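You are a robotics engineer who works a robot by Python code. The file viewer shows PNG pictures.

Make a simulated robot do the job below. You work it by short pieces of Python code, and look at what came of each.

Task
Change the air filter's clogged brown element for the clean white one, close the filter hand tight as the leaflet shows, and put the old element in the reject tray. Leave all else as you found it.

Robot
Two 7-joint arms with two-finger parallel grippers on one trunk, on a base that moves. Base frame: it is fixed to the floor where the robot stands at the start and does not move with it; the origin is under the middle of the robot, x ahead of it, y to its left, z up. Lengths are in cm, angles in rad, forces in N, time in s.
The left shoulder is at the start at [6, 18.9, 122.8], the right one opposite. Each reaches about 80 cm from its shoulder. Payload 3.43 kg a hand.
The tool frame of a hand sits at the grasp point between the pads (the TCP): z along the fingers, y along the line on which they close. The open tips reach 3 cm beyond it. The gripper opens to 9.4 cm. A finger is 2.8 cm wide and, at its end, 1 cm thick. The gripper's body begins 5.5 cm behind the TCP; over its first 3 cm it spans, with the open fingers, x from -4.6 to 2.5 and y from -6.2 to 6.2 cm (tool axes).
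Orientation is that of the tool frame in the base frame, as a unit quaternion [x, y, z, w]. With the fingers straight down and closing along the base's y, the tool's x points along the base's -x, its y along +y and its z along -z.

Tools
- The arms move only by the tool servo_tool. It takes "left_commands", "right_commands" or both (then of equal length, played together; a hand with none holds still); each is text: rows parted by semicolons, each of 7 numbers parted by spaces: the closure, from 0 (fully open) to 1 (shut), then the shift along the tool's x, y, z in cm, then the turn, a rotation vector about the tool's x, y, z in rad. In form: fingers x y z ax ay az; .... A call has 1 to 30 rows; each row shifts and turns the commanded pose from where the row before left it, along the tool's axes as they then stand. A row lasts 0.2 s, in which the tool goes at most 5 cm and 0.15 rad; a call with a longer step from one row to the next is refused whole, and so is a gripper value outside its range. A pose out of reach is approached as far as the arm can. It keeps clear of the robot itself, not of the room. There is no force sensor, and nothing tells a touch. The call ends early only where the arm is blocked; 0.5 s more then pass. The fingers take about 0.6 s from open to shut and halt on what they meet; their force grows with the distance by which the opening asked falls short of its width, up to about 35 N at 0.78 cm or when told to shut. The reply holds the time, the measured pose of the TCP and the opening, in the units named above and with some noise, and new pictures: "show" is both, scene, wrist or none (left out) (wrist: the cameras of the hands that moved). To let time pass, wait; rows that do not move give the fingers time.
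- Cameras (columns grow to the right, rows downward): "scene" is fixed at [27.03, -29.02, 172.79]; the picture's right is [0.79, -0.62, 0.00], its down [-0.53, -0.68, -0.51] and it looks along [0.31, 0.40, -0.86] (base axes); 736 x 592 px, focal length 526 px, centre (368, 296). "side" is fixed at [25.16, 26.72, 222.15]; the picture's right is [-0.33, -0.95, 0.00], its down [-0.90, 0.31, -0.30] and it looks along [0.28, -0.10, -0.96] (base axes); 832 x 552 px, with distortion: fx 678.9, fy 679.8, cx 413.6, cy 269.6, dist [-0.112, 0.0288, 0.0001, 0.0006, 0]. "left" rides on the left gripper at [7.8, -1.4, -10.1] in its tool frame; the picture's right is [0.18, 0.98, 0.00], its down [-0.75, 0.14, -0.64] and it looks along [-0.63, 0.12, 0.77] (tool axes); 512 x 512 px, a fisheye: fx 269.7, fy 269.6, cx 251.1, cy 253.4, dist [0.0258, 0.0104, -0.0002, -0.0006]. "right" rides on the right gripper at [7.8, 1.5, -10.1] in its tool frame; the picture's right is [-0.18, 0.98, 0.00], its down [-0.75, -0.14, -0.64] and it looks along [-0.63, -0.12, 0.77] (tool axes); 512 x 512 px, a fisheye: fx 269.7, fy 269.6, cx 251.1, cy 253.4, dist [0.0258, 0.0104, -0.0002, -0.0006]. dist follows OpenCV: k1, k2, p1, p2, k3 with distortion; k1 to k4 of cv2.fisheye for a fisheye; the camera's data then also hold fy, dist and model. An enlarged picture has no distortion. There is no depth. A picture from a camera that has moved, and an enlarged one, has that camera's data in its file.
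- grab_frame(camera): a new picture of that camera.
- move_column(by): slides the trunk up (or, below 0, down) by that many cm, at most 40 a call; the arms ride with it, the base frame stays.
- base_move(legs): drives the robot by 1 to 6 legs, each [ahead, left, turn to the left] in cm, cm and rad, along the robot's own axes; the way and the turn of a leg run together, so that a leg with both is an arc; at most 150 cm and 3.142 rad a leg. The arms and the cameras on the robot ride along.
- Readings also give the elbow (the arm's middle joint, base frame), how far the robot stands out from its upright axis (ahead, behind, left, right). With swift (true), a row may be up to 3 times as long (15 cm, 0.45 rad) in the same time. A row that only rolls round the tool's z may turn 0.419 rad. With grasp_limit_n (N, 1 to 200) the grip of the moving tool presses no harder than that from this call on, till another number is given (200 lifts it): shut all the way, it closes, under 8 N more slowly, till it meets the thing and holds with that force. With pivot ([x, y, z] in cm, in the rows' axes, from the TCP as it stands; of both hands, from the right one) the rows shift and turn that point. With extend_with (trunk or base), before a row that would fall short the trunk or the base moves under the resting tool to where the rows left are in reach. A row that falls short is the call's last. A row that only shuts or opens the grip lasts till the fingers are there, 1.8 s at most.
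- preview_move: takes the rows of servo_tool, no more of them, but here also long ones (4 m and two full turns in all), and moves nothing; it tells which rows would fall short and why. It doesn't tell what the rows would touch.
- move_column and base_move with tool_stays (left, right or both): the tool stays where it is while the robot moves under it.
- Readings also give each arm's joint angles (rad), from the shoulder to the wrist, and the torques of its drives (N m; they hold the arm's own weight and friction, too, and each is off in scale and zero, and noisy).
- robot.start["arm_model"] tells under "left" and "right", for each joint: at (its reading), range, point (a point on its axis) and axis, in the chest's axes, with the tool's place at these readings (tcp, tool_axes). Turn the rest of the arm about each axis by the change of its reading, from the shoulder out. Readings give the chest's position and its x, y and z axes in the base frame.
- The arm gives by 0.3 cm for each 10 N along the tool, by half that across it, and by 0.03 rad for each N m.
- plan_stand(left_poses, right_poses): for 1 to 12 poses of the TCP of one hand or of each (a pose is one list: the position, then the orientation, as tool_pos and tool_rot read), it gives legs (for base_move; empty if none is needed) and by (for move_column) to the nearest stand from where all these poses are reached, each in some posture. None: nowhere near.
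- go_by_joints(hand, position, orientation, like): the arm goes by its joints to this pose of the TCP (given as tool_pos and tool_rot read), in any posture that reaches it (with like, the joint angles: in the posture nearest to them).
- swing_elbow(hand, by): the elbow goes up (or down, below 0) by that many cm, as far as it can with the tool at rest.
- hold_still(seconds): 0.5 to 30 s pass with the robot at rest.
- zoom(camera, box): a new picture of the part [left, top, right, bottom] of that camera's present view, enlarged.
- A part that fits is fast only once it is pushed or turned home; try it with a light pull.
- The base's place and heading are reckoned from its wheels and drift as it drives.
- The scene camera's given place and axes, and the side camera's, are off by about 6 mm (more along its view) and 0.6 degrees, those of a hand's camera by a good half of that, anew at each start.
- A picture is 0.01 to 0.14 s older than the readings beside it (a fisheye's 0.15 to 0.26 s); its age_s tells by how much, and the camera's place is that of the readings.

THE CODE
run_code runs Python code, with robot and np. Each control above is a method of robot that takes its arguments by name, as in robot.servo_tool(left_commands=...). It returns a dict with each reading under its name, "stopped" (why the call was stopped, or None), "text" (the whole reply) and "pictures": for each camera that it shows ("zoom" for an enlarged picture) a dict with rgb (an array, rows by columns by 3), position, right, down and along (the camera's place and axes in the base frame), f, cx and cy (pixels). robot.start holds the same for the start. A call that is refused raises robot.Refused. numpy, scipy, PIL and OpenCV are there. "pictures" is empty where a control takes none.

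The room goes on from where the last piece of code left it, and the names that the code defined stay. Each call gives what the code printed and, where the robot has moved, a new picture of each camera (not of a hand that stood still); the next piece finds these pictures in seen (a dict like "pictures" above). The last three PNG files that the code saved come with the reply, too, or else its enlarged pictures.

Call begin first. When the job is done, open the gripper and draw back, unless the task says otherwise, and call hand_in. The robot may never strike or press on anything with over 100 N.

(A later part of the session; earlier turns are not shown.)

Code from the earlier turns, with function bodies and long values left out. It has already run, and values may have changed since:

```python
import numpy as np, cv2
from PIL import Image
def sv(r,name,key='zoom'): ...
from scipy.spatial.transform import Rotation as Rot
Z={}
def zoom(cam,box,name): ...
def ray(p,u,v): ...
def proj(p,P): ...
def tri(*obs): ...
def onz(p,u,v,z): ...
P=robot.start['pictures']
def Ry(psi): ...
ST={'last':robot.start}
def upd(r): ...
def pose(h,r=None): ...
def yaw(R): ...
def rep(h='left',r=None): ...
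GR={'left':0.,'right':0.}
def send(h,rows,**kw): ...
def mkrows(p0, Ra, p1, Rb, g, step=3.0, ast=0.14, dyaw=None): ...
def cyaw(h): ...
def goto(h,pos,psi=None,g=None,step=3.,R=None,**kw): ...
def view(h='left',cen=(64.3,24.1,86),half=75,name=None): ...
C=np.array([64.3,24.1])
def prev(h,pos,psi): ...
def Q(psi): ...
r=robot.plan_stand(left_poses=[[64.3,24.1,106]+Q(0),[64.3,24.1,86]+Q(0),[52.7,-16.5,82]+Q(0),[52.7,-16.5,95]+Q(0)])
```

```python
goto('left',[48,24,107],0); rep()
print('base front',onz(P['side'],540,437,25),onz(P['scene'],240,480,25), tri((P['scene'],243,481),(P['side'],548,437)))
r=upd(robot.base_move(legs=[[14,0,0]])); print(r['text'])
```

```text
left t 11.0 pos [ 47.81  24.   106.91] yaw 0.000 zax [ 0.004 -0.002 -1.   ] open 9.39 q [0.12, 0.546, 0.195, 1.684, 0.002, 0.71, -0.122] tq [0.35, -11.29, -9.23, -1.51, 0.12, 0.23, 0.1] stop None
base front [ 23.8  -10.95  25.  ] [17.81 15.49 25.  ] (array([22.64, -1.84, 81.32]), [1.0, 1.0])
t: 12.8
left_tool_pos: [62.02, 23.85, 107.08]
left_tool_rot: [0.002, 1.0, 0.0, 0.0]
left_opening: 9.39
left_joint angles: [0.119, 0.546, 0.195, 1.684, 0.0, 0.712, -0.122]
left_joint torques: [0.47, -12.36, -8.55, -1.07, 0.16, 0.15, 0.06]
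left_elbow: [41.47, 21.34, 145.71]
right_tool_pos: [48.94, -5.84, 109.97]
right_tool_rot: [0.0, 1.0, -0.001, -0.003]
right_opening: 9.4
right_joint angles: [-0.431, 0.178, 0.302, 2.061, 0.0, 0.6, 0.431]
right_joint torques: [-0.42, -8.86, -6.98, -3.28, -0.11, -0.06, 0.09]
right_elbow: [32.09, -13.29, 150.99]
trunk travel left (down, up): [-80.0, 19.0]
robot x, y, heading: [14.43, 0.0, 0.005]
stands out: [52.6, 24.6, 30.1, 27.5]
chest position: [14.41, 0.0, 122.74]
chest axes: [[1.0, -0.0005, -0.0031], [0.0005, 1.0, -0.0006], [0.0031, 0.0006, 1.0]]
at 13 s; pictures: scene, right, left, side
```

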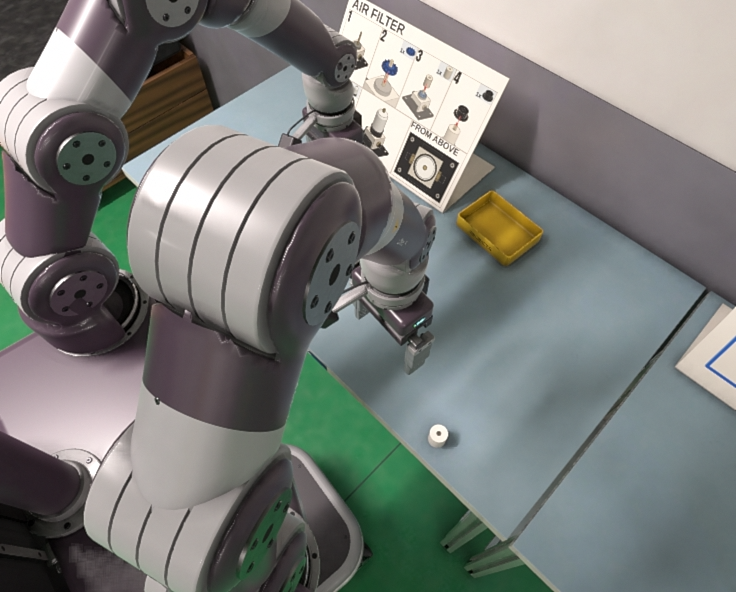

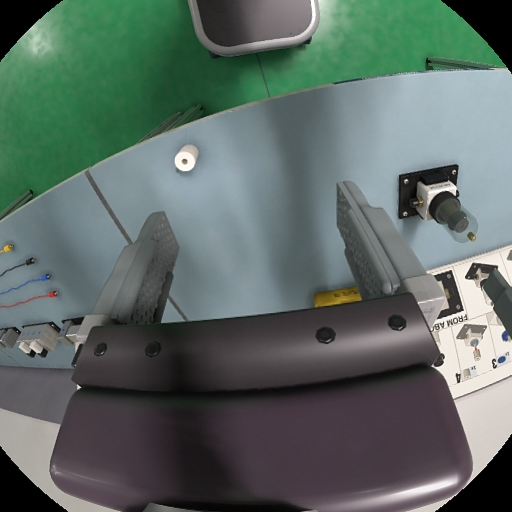

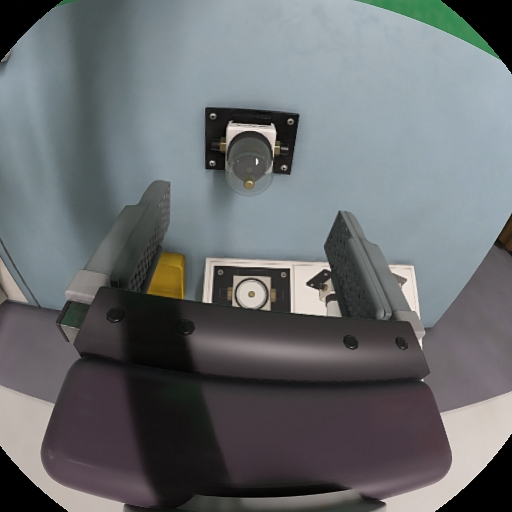

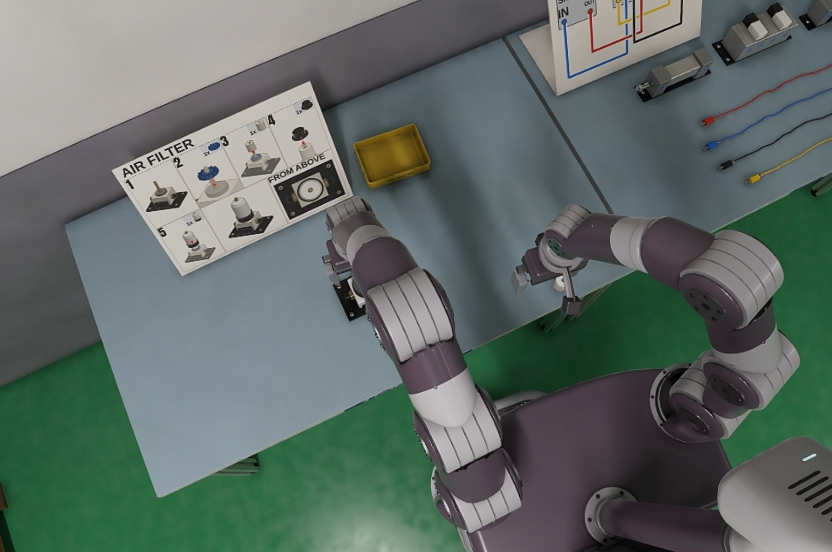

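```python
def send(h,rows,**kw):
    r=None
    for i in range(0,len(rows),30):
        s='; '.join(' '.join('%.5f'%x for x in row) for row in rows[i:i+30])
        r=upd(robot.servo_tool(**{h+'_commands':s},**kw))
        extra=[l for l in r['text'].split('\n') if l.split(':')[0] not in r]
        if extra: print('NOTE',extra)
        if r.get('stopped'): print('STOPPED',r['stopped']); break
    GR[h]=rows[-1][0]
    return r
def cyaw(h):
    p,R=pose(h); y=yaw(R); q=ST['last'][h+'_joint angles']
    est=q[6]+q[0] if h=='left' else q[6]-q[0]
    return y+2*np.pi*np.round((est-y)/(2*np.pi))
print(cyaw('right'),cyaw('left'))
goto('right',[48,-25,110],-0.3); goto('right',[36,-50,110],-1.0); rep('right')
V=[]
for psi,d,zz in [(-1.3,2,101.5),(-2.5,0,101.5),(0,-1,101)]:
    tgt=[C[0]-d*np.cos(psi),C[1]-d*np.sin(psi),zz]
    goto('left',tgt,psi)
    upd(robot.hold_still(seconds=0.5)); print(np.round(tgt,2)); rep()
    z=view(half=85)
```

```text
-6.000048000312001e-06 -0.003999994666679467
right t 17.6 pos [ 35.88 -50.04 109.88] yaw -1.003 zax [ 0.     0.004 -1.   ] open 9.4 q [1.103, 0.262, 0.295, 1.923, 0.003, 0.665, -0.103] tq [-0.66, -10.14, -7.55, -3.69, -0.09, -0.07, 0.12] stop None
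[ 63.77  26.03 101.5 ]
left t 21.0 pos [ 63.73  26.05 101.36] yaw -1.300 zax [ 0.003  0.    -1.   ] open 9.39 q [0.166, 0.703, 0.232, 1.56, 0.0, 0.642, -1.466] tq [0.33, -12.23, -9.15, -1.26, 0.18, 0.16, 0.09] stop None
[ 64.3  24.1 101.5]
left t 23.9 pos [ 64.29  24.17 101.48] yaw -2.501 zax [-0.001  0.002 -1.   ] open 9.39 q [0.122, 0.702, 0.243, 1.543, -0.002, 0.654, -2.62] tq [0.41, -12.81, -9.4, -0.94, 0.14, 0.15, 0.06] stop None
[ 65.3  24.1 101. ]
left t 28.3 pos [ 65.28  23.99 100.95] yaw 0.002 zax [ 0.  0. -1.] open 9.39 q [0.117, 0.728, 0.258, 1.478, -0.002, 0.675, -0.113] tq [0.22, -13.07, -9.75, -0.97, 0.16, 0.22, 0.04] stop None
at 28 s; pictures: scene, right, left, side, v0.png, v1.png, v2.png
```

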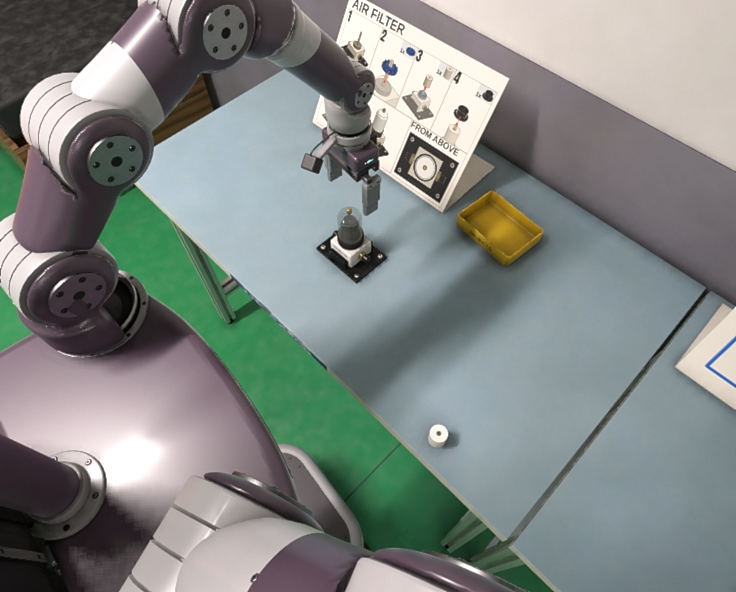

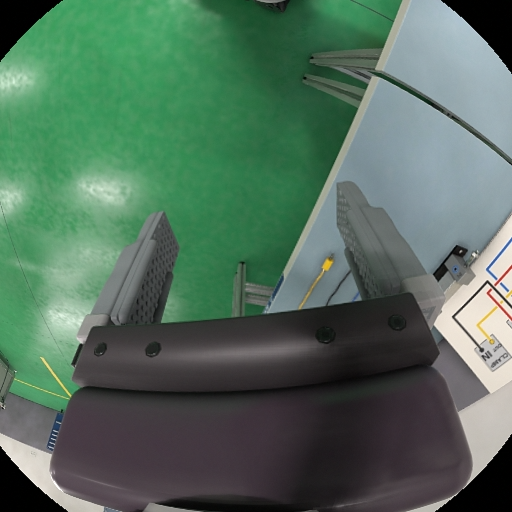

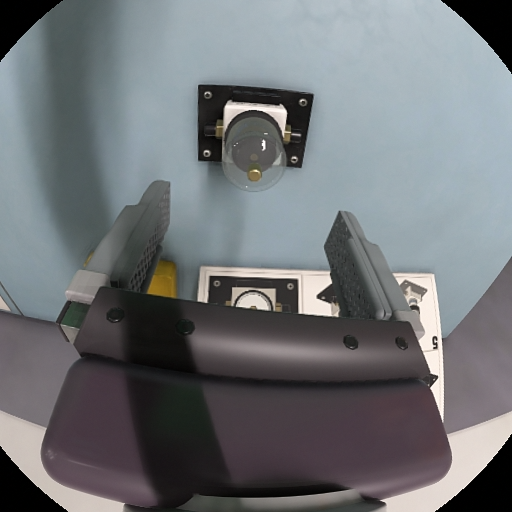

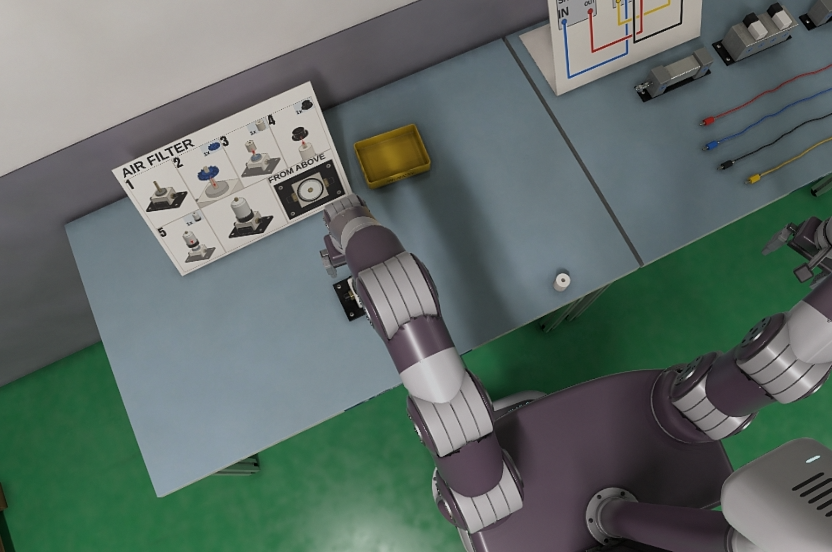

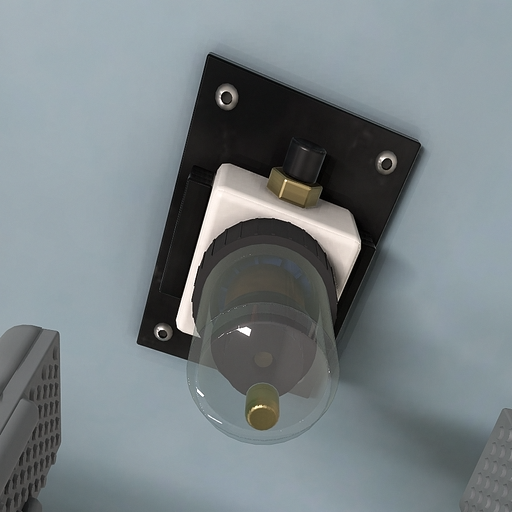

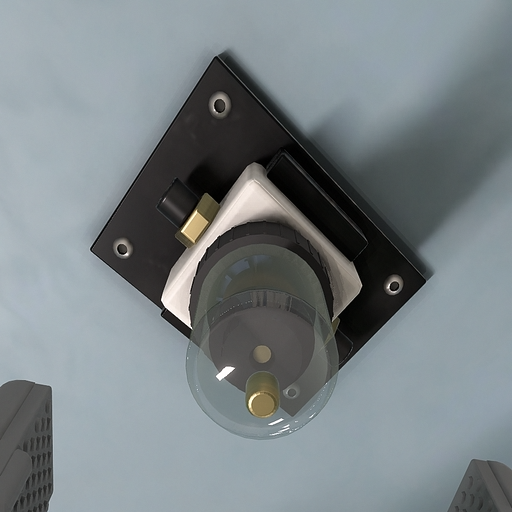

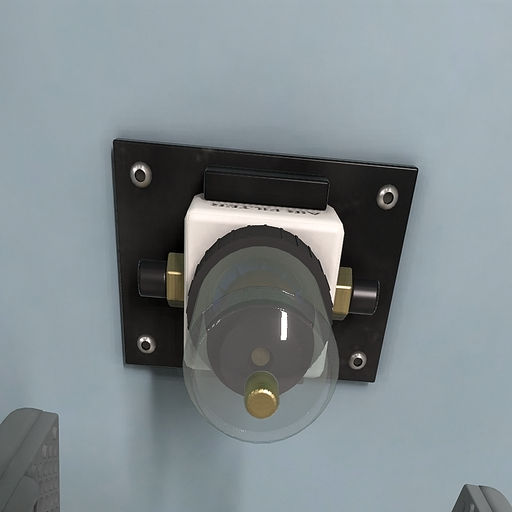

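```python
for psi,d,zz in [(1.3,6,100),(2.7,3,100),(0.6,9,99)]:
    tgt=[C[0]-d*np.cos(psi),C[1]-d*np.sin(psi),zz]
    goto('left',tgt,psi)
    upd(robot.hold_still(seconds=0.5)); print(np.round(tgt,2)); rep()
    z=view(half=85)
```

```text
[ 62.7   18.32 100.  ]
left t 31.1 pos [ 62.77  18.32 100.06] yaw 1.297 zax [-0.005 -0.004 -1.   ] open 9.39 q [-0.007, 0.656, 0.323, 1.58, 0.005, 0.586, 1.297] tq [0.66, -12.7, -9.25, -1.0, 0.15, 0.16, 0.04] stop None
[ 67.01  22.82 100.  ]
left t 34.3 pos [ 67.06  22.71 100.13] yaw 2.700 zax [ 0. -0. -1.] open 9.39 q [0.089, 0.782, 0.264, 1.391, 0.003, 0.702, 2.609] tq [0.07, -13.89, -10.03, -1.3, 0.18, 0.11, 0.08] stop None
[56.87 19.02 99.  ]
left t 38.4 pos [57.06 19.14 99.02] yaw 0.603 zax [ 0.006  0.002 -1.   ] open 9.39 q [0.01, 0.511, 0.45, 1.777, -0.005, 0.394, 0.599] tq [0.32, -10.36, -8.33, 0.15, 0.19, 0.25, 0.1] stop None
at 38 s; pictures: scene, left, side, v3.png, v4.png, v5.png
```

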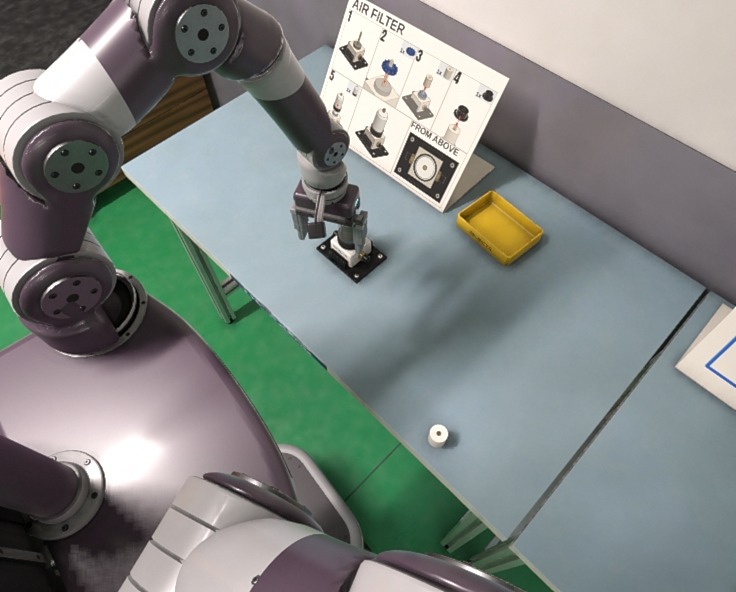

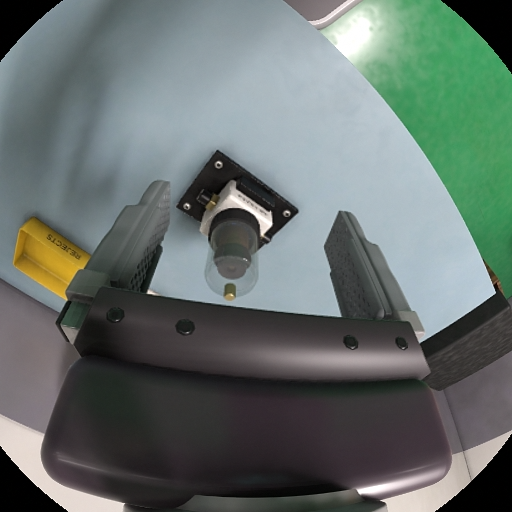

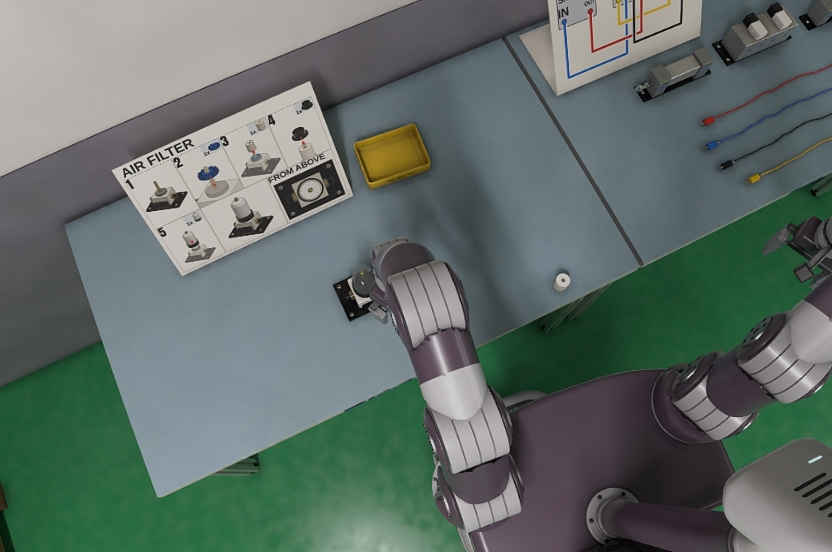

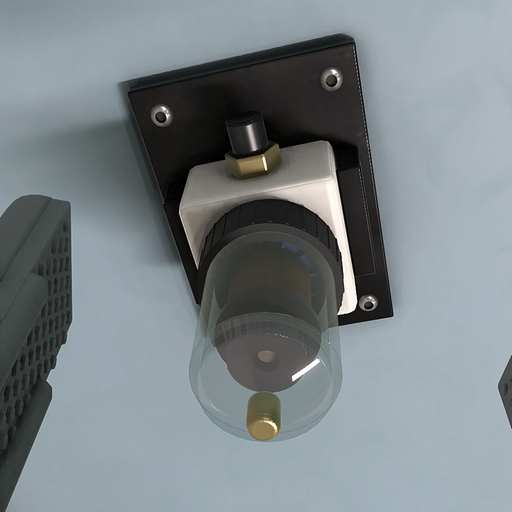

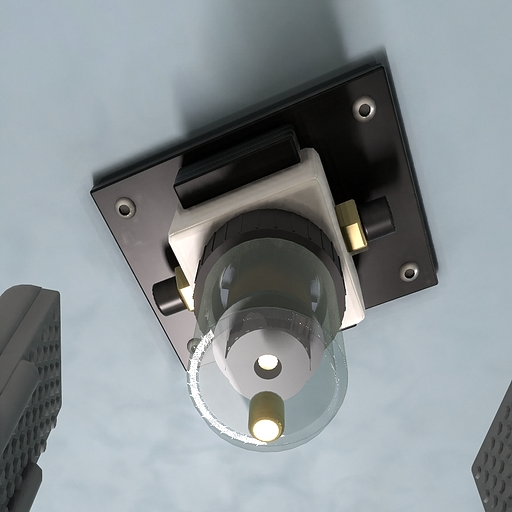

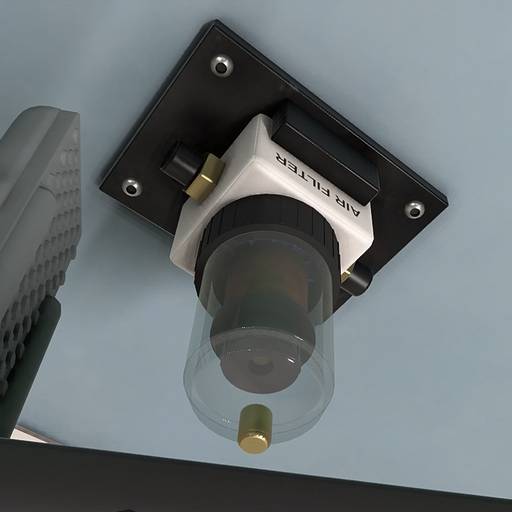

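```python
from scipy.optimize import least_squares
obs={0:dict(NL=(227,97),FL=(387,163),NR=(163,333),D=(262,416),S=(263,359)),
1:dict(FL=(220,105),FR=(394,286),NL=(122,249),D=(263,403),S=(262,353)),
2:dict(NR=(140,175),NL=(388,198),FR=(146,345),FL=(358,361),D=(261,403),S=(260,357)),
3:dict(FR=(161,116),NR=(332,80),NL=(367,303),D=(263,428),S=(266,356)),
4:dict(FL=(125,209),FR=(365,110),NR=(409,272),D=(266,429),S=(267,362)),
5:dict(NR=(221,67),NL=(416,211),FR=(131,188),D=(254,443))}
# montage of crops
tiles=[]
for i in obs:
    row=[]
    for k in ['NR','NL','FR','FL','D','S']:
        if k in obs[i]:
            u,v=obs[i][k]; im=cv2.getRectSubPix(V[i]['rgb'],(41,41),(u,v)); im=cv2.resize(im,(164,164),interpolation=cv2.INTER_CUBIC)
            cv2.drawMarker(im,(82,82),(255,0,0),cv2.MARKER_CROSS,10,1)
        else: im=np.zeros((164,164,3),np.uint8)
        row.append(im)
    tiles.append(np.hstack(row))
Image.fromarray(np.vstack(tiles)).save('m.png')
for z in V:
    p,R=z['tool']; print((R.T@(z['position']-p)).round(2),(R.T@z['along']).round(4),(R.T@z['right']).round(4),round(z['f']))
def corr(p,x):
    q=dict(p); M=np.array([p['right'],p['down'],p['along']]).T
    q['position']=np.array(p['position'])+M@x[:3]; M2=M@Rot.from_rotvec(x[3:6]).as_matrix()
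    q['right'],q['down'],q['along']=M2.T; return q
names=['NR','NL','FR','FL','D','S']
x0=np.r_[np.zeros(6),61,19,81,61,29,81,68,19,81,68,29,81,64.3,24,95,64.3,24,90]
def res(x):
    o=[]
    for i in obs:
        q=corr(V[i],x)
        for k,uv in obs[i].items():
            j=names.index(k); o+=list(proj(q,x[6+3*j:9+3*j])-uv)
    return np.r_[o,x[:3]/0.35,x[3:6]/0.006]
s=least_squares(res,x0); print(s.x[:6].round(4)); print(s.x[6:].reshape(-1,3).round(2)); print(s.fun.round(1))
cov=np.linalg.inv(s.jac.T@s.jac); print(np.sqrt(np.diag(cov)).round(3))
XL=s.x[:6].copy()
```

```text
[  7.76  -1.4  -10.01] [-0.631   0.1175  0.7669] [1.836e-01 9.830e-01 5.000e-04] 678
[  7.73  -1.52 -10.1 ] [-0.6311  0.1189  0.7666] [ 1.846e-01  9.829e-01 -5.000e-04] 642
[  7.69  -1.36 -10.15] [-0.6314  0.1205  0.766 ] [ 0.1845  0.9829 -0.0025] 621
[  7.84  -1.24 -10.03] [-0.6319  0.117   0.7662] [ 1.819e-01  9.834e-01 -2.000e-04] 725
[ 7.53 -1.49 -9.98] [-0.6286  0.1192  0.7685] [ 1.859e-01  9.826e-01 -2.000e-04] 698
[ 7.88 -1.28 -9.87] [-0.6314  0.1193  0.7662] [ 1.851e-01  9.827e-01 -5.000e-04] 746
[-4.200e-02 -1.172e-01 -5.120e-01 -4.000e-04 -5.700e-03  2.300e-03]
[[61.44 18.5  80.84]
 [60.34 28.82 80.8 ]
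 [68.29 19.22 80.83]
 [67.2  29.56 80.83]
 [64.3  24.03 94.62]
 [64.3  24.05 90.96]]
[-0.  -0.1  0.1 -0.3 -0.1  0.5  0.1  1.   0.8 -0.3  0.6  0.5  0.9  0.5
  1.6 -0.6  0.9  1.3  0.6  1.5 -0.3 -0.2 -0.6 -0.8 -0.6 -1.1 -0.4 -0.5
  0.2 -1.3  0.6 -1.3 -1.5  1.5 -2.6  1.2  0.   2.1 -1.9  1.7 -0.8  0.5
 -1.1  0.1 -0.1 -0.2  0.3  0.8 -0.8 -0.9 -0.4 -0.6  1.1 -1.6  0.4 -0.8
  1.2 -1.   1.9 -1.5 -0.1 -0.3 -1.5 -0.1 -1.   0.4]
[0.036 0.227 0.268 0.002 0.002 0.002 0.022 0.022 0.36  0.026 0.028 0.363
 0.024 0.023 0.362 0.025 0.029 0.371 0.013 0.013 0.347 0.015 0.016 0.351]
at 38 s; pictures: m.png
```

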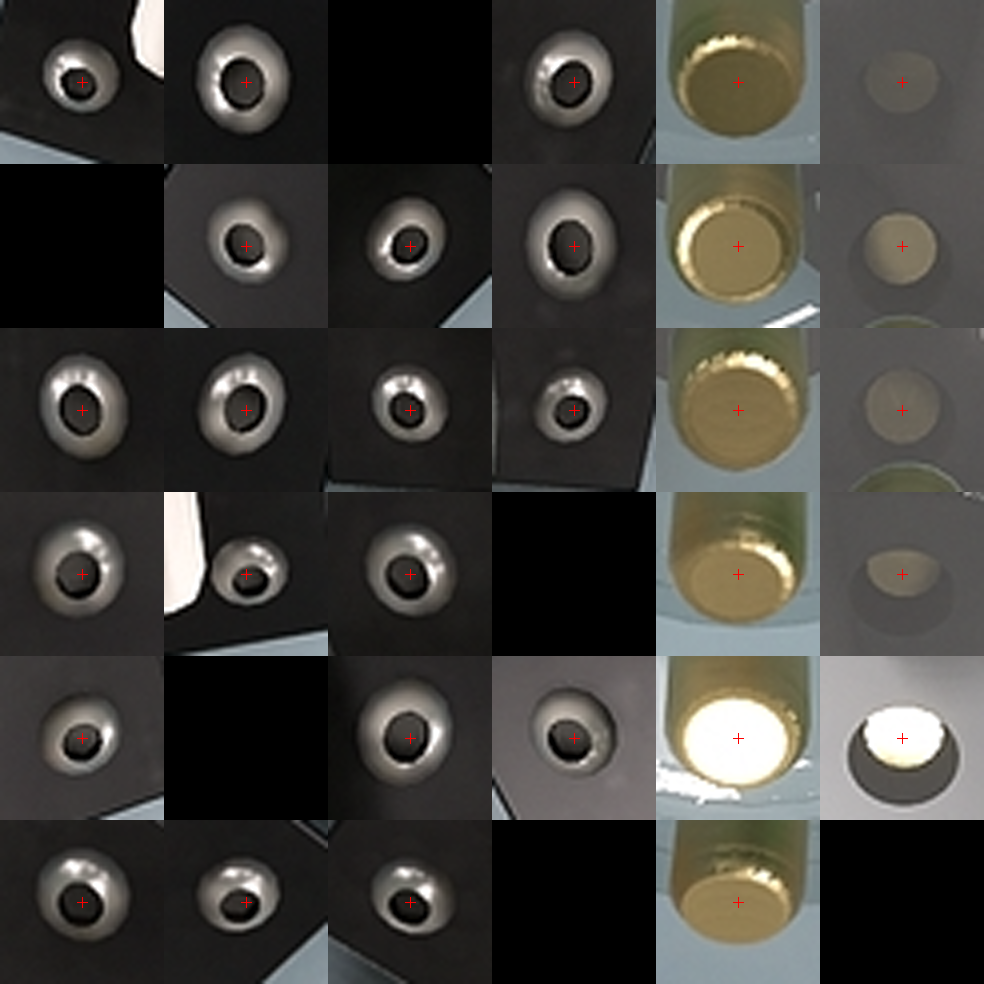

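```python
def campose(h='left'):
    p=robot.grab_frame(camera=h)['pictures'][h]
    M=np.array([p['right'],p['down'],p['along']]).T
    return np.array(p['position']),M,p
goto('left',[64.3,24.04,101],-2.4)
log=[]
for k in range(5):
    if k: send('left',[[0,0,0,0,0,0,-0.32]]*4)
    upd(robot.hold_still(seconds=0.5)); rep()
    c,M,p=campose(); log.append((c,M,pose('left'),ST['last']))
    z=view(cen=(64.3,24.04,93),half=45,name='w%d'%k)
    pp,R=pose('left'); print('  cam',c,(R.T@(c-pp)).round(2))
Image.fromarray(np.vstack([np.hstack([Z['w%d'%k]['rgb'] for k in (0,1,2)]),np.hstack([Z['w%d'%k]['rgb'] for k in (3,4,4)])])).save('m.png')
# fit: c_k = P + M_k a
A=np.vstack([np.hstack([np.eye(3),M]) for c,M,_,_ in log]); b=np.hstack([c for c,_,_,_ in log])
Mt=np.mean([l[2][1].T@l[1] for l in log]+[z['tool'][1].T@np.array([z['right'],z['down'],z['along']]).T for z in V[:6]],axis=0); U,_,Vt=np.linalg.svd(Mt); Mt=U@Vt; print(Mt.round(4))
def f(x): return np.hstack([c-(x[:3]+M@Mt.T@np.array([x[3],x[4],-10.05])) for c,M,_,_ in log])
s2=least_squares(f,[64,24,101,7.8,-1.4]); print(s2.x.round(3),s2.fun.round(2))
```

```text
left t 43.7 pos [ 64.2   24.16 100.91] yaw -2.403 zax [-0.002 -0.005 -1.   ] open 9.39 q [0.124, 0.67, 0.337, 1.489, 0.005, 0.646, -2.529] tq [0.2, -12.84, -9.26, -0.77, 0.15, 0.1, 0.12] stop None
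  cam [ 68.76  30.43 110.83] [ 7.54 -1.54 -9.96]
left t 45.4 pos [ 64.15  24.12 100.92] yaw -1.122 zax [ 0.  0. -1.] open 9.39 q [0.122, 0.663, 0.346, 1.487, 0.002, 0.644, -1.244] tq [0.17, -12.64, -9.07, -1.05, 0.07, 0.12, 0.08] stop None
  cam [ 59.39  30.47 110.8 ] [ 7.79 -1.53 -9.88]
left t 47.0 pos [ 64.07  24.09 100.95] yaw 0.158 zax [-0.004  0.002 -1.   ] open 9.39 q [0.12, 0.663, 0.353, 1.477, -0.003, 0.653, 0.04] tq [-0.09, -12.82, -9.35, -1.25, 0.2, 0.19, 0.1] stop None
  cam [ 56.55  21.43 110.85] [ 7.88 -1.42 -9.87]
left t 49.1 pos [ 64.01  24.12 100.93] yaw 1.439 zax [-0.001  0.002 -1.   ] open 9.39 q [0.122, 0.658, 0.363, 1.473, 0.002, 0.651, 1.316] tq [0.4, -12.6, -9.36, -1.07, 0.15, 0.24, 0.07] stop None
  cam [ 64.4   16.32 110.87] [ 7.67 -1.4  -9.95]
left t 50.8 pos [ 64.13  24.17 100.9 ] yaw 2.717 zax [-0.006 -0.001 -1.   ] open 9.39 q [0.122, 0.656, 0.368, 1.463, -0.002, 0.656, 2.597] tq [0.31, -12.88, -9.96, -1.05, 0.19, 0.09, 0.11] stop None
  cam [ 71.77  22.22 110.81] [ 7.71 -1.34 -9.96]
[[ 1.839e-01 -7.539e-01 -6.308e-01]
 [ 9.829e-01  1.407e-01  1.184e-01]
 [-5.000e-04 -6.418e-01  7.669e-01]]
[ 63.997  24.127 100.795   7.749  -1.432] [-0.03 -0.01  0.02  0.05 -0.03 -0.04 -0.06 -0.03 -0.01 -0.04  0.06  0.03
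  0.08  0.01  0.  ]
at 51 s; pictures: scene, left, side, w3.png, w4.png, m.png
```

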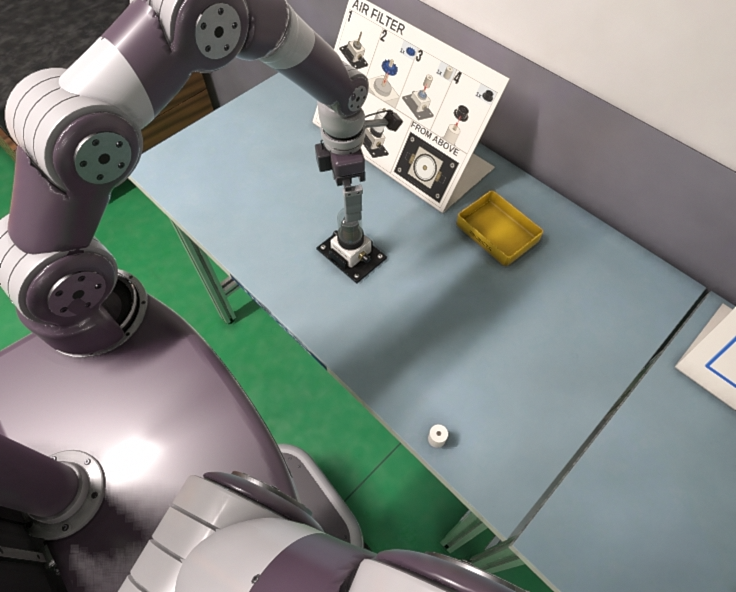

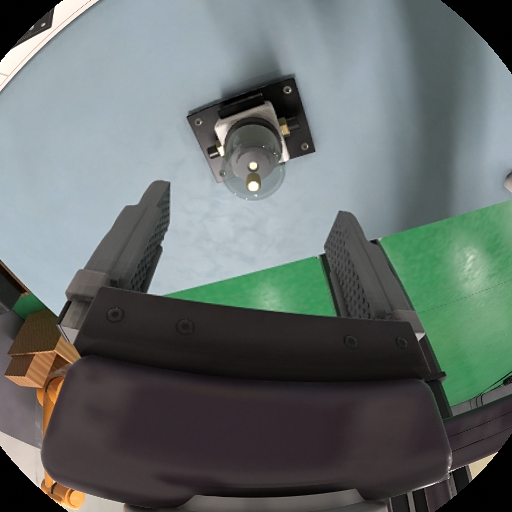

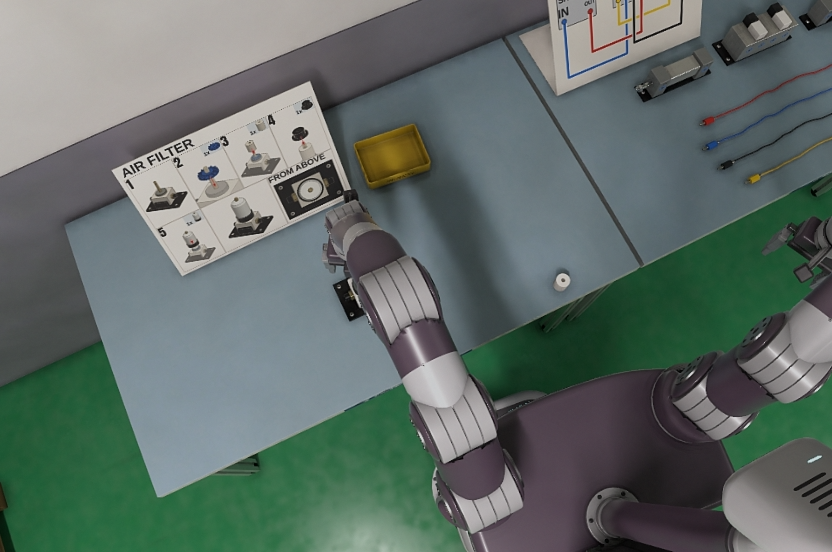

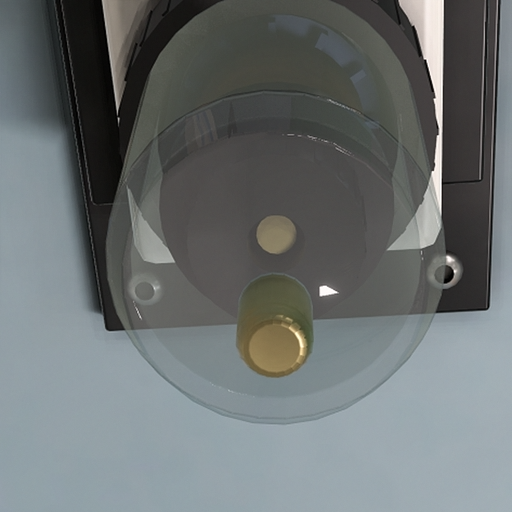

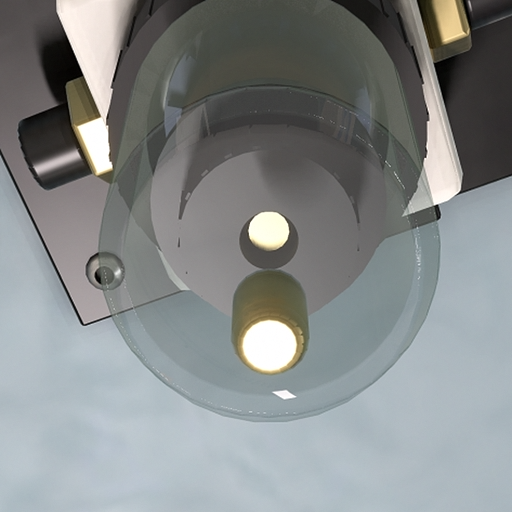

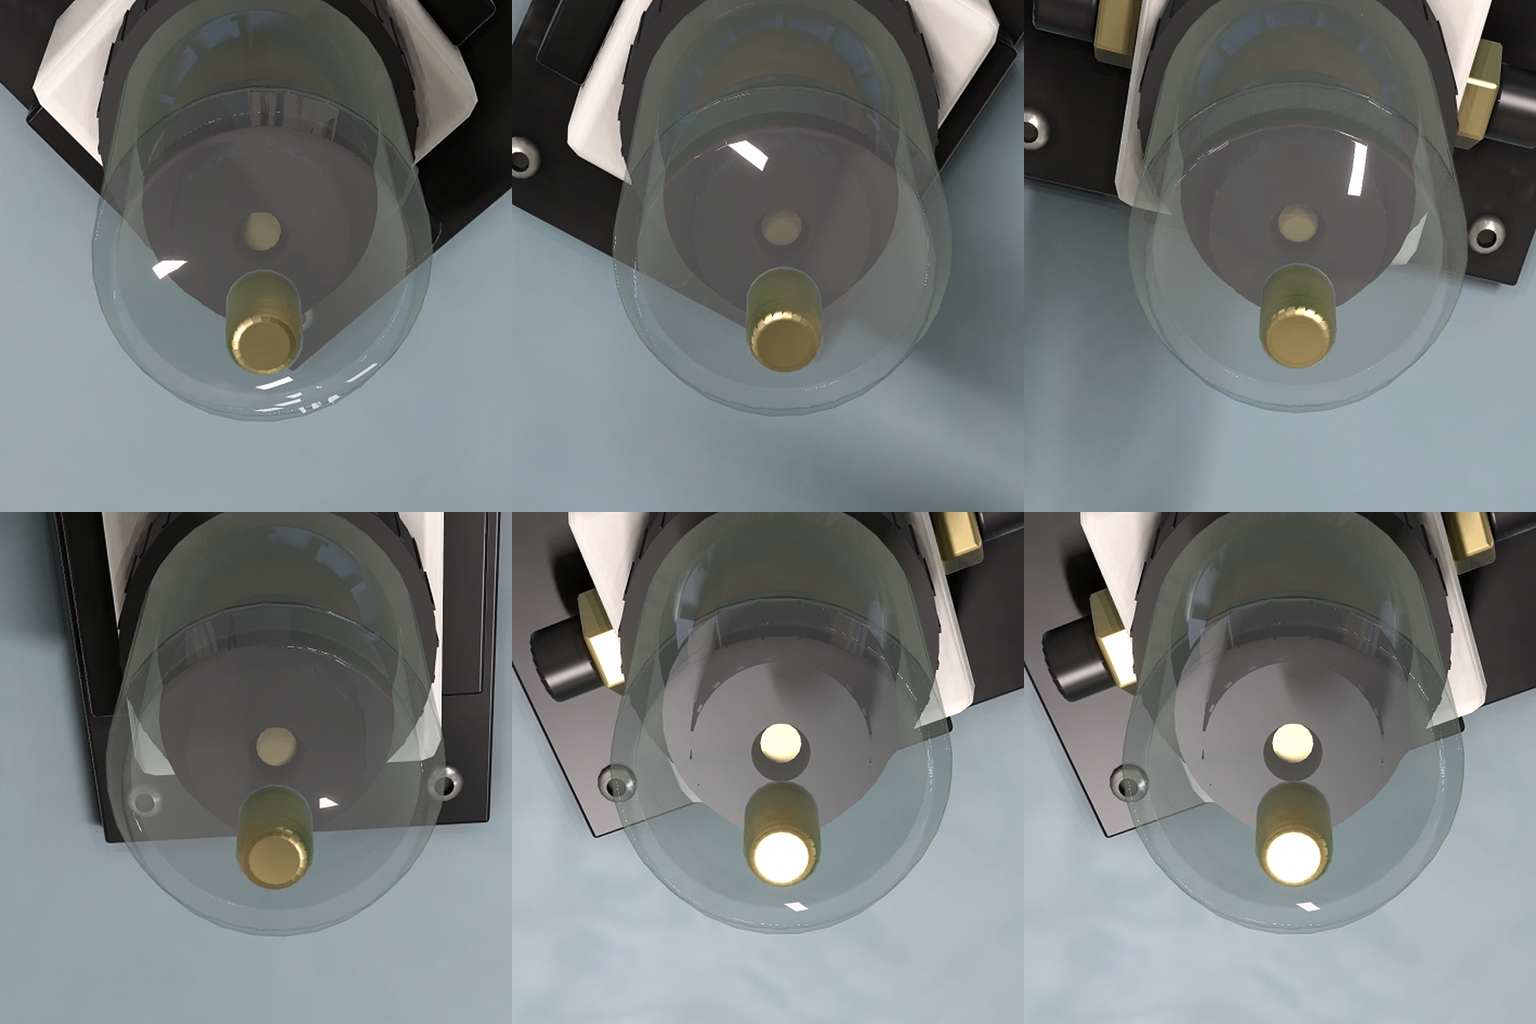

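```python
obs[6]=dict(D=(263,344),S=(263,231)); obs[7]=dict(D=(273,341),S=(269.5,228)); obs[8]=dict(D=(273.5,337),S=(273,223),FL=(463,236.5))
obs[9]=dict(D=(275,346),S=(276,234),NL=(447,272)); obs[10]=dict(D=(270.5,345),S=(268.5,230))
del obs[3]['S'], obs[4]['S']
def res(x):
    o=[]
    for i in obs:
        q=corr(V[i],x)
        for k,uv in obs[i].items():
            j=names.index(k); o+=list((proj(q,x[6+3*j:9+3*j])-uv)*700/q['f'])
    return np.r_[o,x[:3]/0.35,x[3:6]/0.006,(Mt@x[:3])[2]/0.01]
s=least_squares(res,x0); print(s.x[:6].round(4),(Mt@s.x[:3]).round(2)); print(s.x[6:].reshape(-1,3).round(2)); print(s.fun.round(1))
XL=s.x[:6].copy(); AX=np.array([64.3,24.04])
def circ(p,c,r,z,n=72):
    return np.array([proj(p,[c[0]+r*np.cos(a),c[1]+r*np.sin(a),z]) for a in np.linspace(0,2*np.pi,n)])
def over(p,cs,name,sc=2,x=None,dots=True):
    q=corr(p,XL if x is None else x); im=cv2.resize(p['rgb'],None,fx=sc,fy=sc,interpolation=cv2.INTER_CUBIC)
    for c,r,z,col in cs:
        for u,v in circ(q,c,r,z,48): cv2.circle(im,(int(round((u+.5)*sc-.5)),int(round((v+.5)*sc-.5))),1,col,-1)
    Image.fromarray(im).save(name); return im
def rz(p,u,v,c=None):
    # for a pixel: z and radius at the ray's closest approach to the axis
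    c=AX if c is None else c
    o,d=ray(corr(p,XL),u,v); t=((c-o[:2])@d[:2])/(d[:2]@d[:2]); Pp=o+t*d
    return round(np.linalg.norm(Pp[:2]-c),2),round(Pp[2],2)
def zat(p,u,v,r,c=None,far=False):
    c=AX if c is None else c
    o,d=ray(corr(p,XL),u,v); a=d[:2]@d[:2]; b=2*(o[:2]-c)@d[:2]; cc=(o[:2]-c)@(o[:2]-c)-r*r
    t=(-b+(1 if far else -1)*np.sqrt(b*b-4*a*cc))/(2*a); return round(o[2]+t*d[2],2)
p=V[5]
print('bowl sides',rz(p,189,345),rz(p,334,345),'collar',rz(p,195,270),rz(p,341,270))
print('collar bottom',zat(p,270,194,2.6),'top',zat(p,268,224,2.6))
print('bowl shoulder',zat(p,262,329,2.25), 'nut flange',rz(p,210,335),rz(p,315,335),'knob',rz(p,221,365),rz(p,301,365))
```

```text
[-8.870e-02 -2.732e-01 -2.291e-01  2.000e-03 -3.400e-03 -1.000e-04] [ 0.33 -0.15 -0.  ]
[[61.45 18.49 80.47]
 [60.3  28.81 80.46]
 [68.3  19.24 80.46]
 [67.17 29.58 80.37]
 [64.28 24.04 94.28]
 [64.31 24.04 90.56]]
[-0.4 -0.2 -0.4 -1.2 -0.   0.6  0.  -0.2  1.  -1.2  0.8  0.8  1.1  0.6
  1.7  0.   0.8  0.8  1.5  0.7  0.3 -0.2 -0.1 -1.4 -0.1 -1.2 -0.1 -1.5
  1.6 -2.9  0.9 -2.7 -1.4  1.5 -2.6  1.1  0.4  2.4 -1.4  1.5 -0.6 -0.2
 -0.2 -0.1  0.4  0.9 -0.8 -0.9  0.8 -1.8  0.5 -0.8  0.9 -1.1  2.  -1.8
  1.7 -0.3  0.5 -0.5 -2.6  0.3 -1.5 -0.5  0.1  4.1 -0.   3.8 -0.4  2.3
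 -0.7 -1.6 -1.  -1.6 -2.3 -0.1 -0.4  1.3 -0.1  1.9 -0.3 -0.8 -0.7  0.3
 -0.6 -0.  -0. ]
bowl sides (np.float64(2.46), np.float64(90.71)) (np.float64(2.38), np.float64(90.1)) collar (np.float64(2.78), np.float64(86.74)) (np.float64(2.72), np.float64(85.91))
collar bottom 84.47 top 86.53
bowl shoulder 91.79 nut flange (np.float64(1.84), np.float64(89.96)) (np.float64(1.74), np.float64(89.49)) knob (np.float64(1.33), np.float64(91.27)) (np.float64(1.28), np.float64(90.96))
at 51 s; pictures: none, as the robot has not moved
```

```python
cs=[(AX,2.75,84.3,(255,0,0)),(AX,2.75,86.3,(255,0,0)),(AX,2.4,92.1,(0,255,0)),(AX,2.15,92.9,(0,255,0)),(AX,1.8,89.7,(255,255,0)),(AX,1.3,91.3,(0,255,255))]
a=over(V[5],cs,'a.png'); b=over(V[4],cs,'b.png')
```

```text
at 51 s; pictures: a.png, b.png
```

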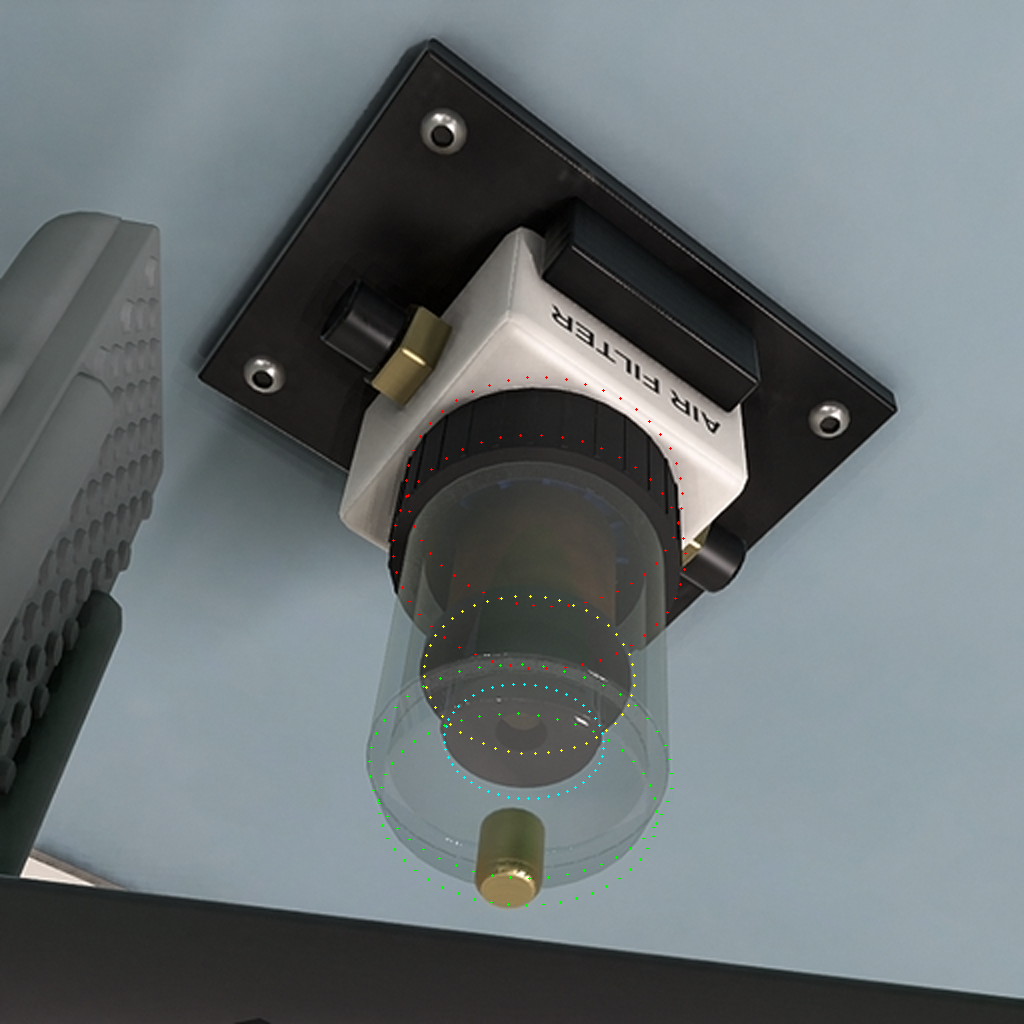

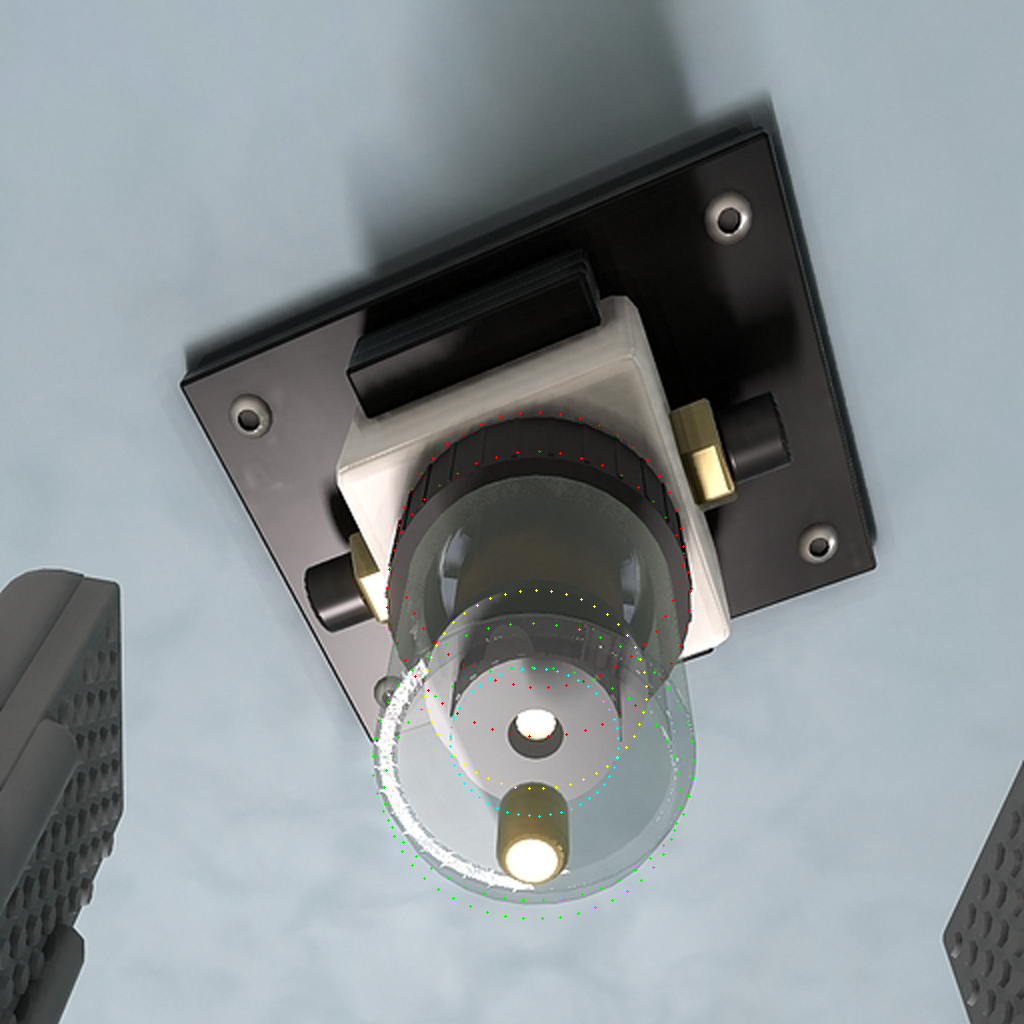

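```python
MOUNT=np.array([7.75,-1.42,-10.05])
def tp(h='left'):
    c,M,p=campose(h); R=M@Mt.T; U,_,Vt=np.linalg.svd(R); R=U@Vt
    return c-R@MOUNT,R
def trep(tag=''):
    p,R=tp(); r=ST['last']
    print(tag,'true',p.round(2),'yaw %.3f'%yaw(R),'zax',R[:,2].round(4),'open',r['left_opening'],'q7',r['left_joint angles'][6],'tq',r['left_joint torques']); return p,R
def mv(pos,psi=None,g=None,step=3.,ast=0.14,**kw):
    p0,Ra=tp(); g=GR['left'] if g is None else g
    y0=yaw(Ra); y0+=2*np.pi*np.round((cyaw('left')-y0)/(2*np.pi))
    if psi is None: psi=y0
    return send('left',mkrows(p0,Ra,np.array(pos,float),Ry(psi),g,step,ast,dyaw=psi-y0),**kw)
def fine(pos,psi=None,n=4,tol=0.04):
    for i in range(n):
        p,R=tp()
        if np.linalg.norm(p-pos)<tol and np.hypot(*R[:2,2])<0.003: break
        mv(pos,psi); upd(robot.hold_still(seconds=0.5))
    return trep('fine')
def roll(dpsi,dz=0.,rate=0.35,g=None,**kw):
    # dpsi>0: counter-clockwise from above; dz>0 up
    n=int(np.ceil(abs(dpsi)/rate)); g=GR['left'] if g is None else g
    return send('left',[[g,0,0,-dz/n,0,0,-dpsi/n]]*n,**kw)
def rel(d,step=1.,g=None,**kw):
    _,R=tp(); d=np.array(d,float); n=max(1,int(np.ceil(np.linalg.norm(d)/step))); g=GR['left'] if g is None else g
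    return send('left',[[g,*(R.T@d/n),0,0,0]]*n,**kw)
def grip(g,**kw): return send('left',[[g,0,0,0,0,0,0]]*2,**kw)
# finger tips in the camera
q=corr(V[-1]['full'],XL); c=np.array(V[-1]['full']['position']); M=np.array([V[-1]['full'][k] for k in ('right','down','along')]).T; R=M@Mt.T; T=c-R@MOUNT
for (u,v),yy in [((170,181),-4.7),((338,211),4.7)]:
    o,d=ray(q,u,v); o=R.T@(o-T); d=R.T@d; print((o+d*(yy-o[1])/d[1]).round(2))
roll(-2.6-cyaw('left'))
fine(np.r_[AX,98],-2.6)
mv(np.r_[AX,90.2],-2.6,step=1.5)
fine(np.r_[AX,90.2],-2.6)
zoom('scene',[300,160,410,290],'a')
```

```text
[ 1.81 -4.7   2.5 ]
[1.46 4.7  2.95]
fine true [64.35 23.91 97.99] yaw -2.593 zax [ 9.0e-04  5.3e-03 -1.0e+00] open 9.39 q7 -2.7 tq [0.19, -13.59, -9.76, -1.01, 0.1, 0.08, 0.06]
fine true [64.26 24.16 90.13] yaw -2.594 zax [-0.0033 -0.0029 -1.    ] open 9.39 q7 -2.721 tq [0.34, -13.51, -9.35, -0.38, 0.11, 0.18, 0.07]
at 65 s; pictures: scene, left, side, a.png
```

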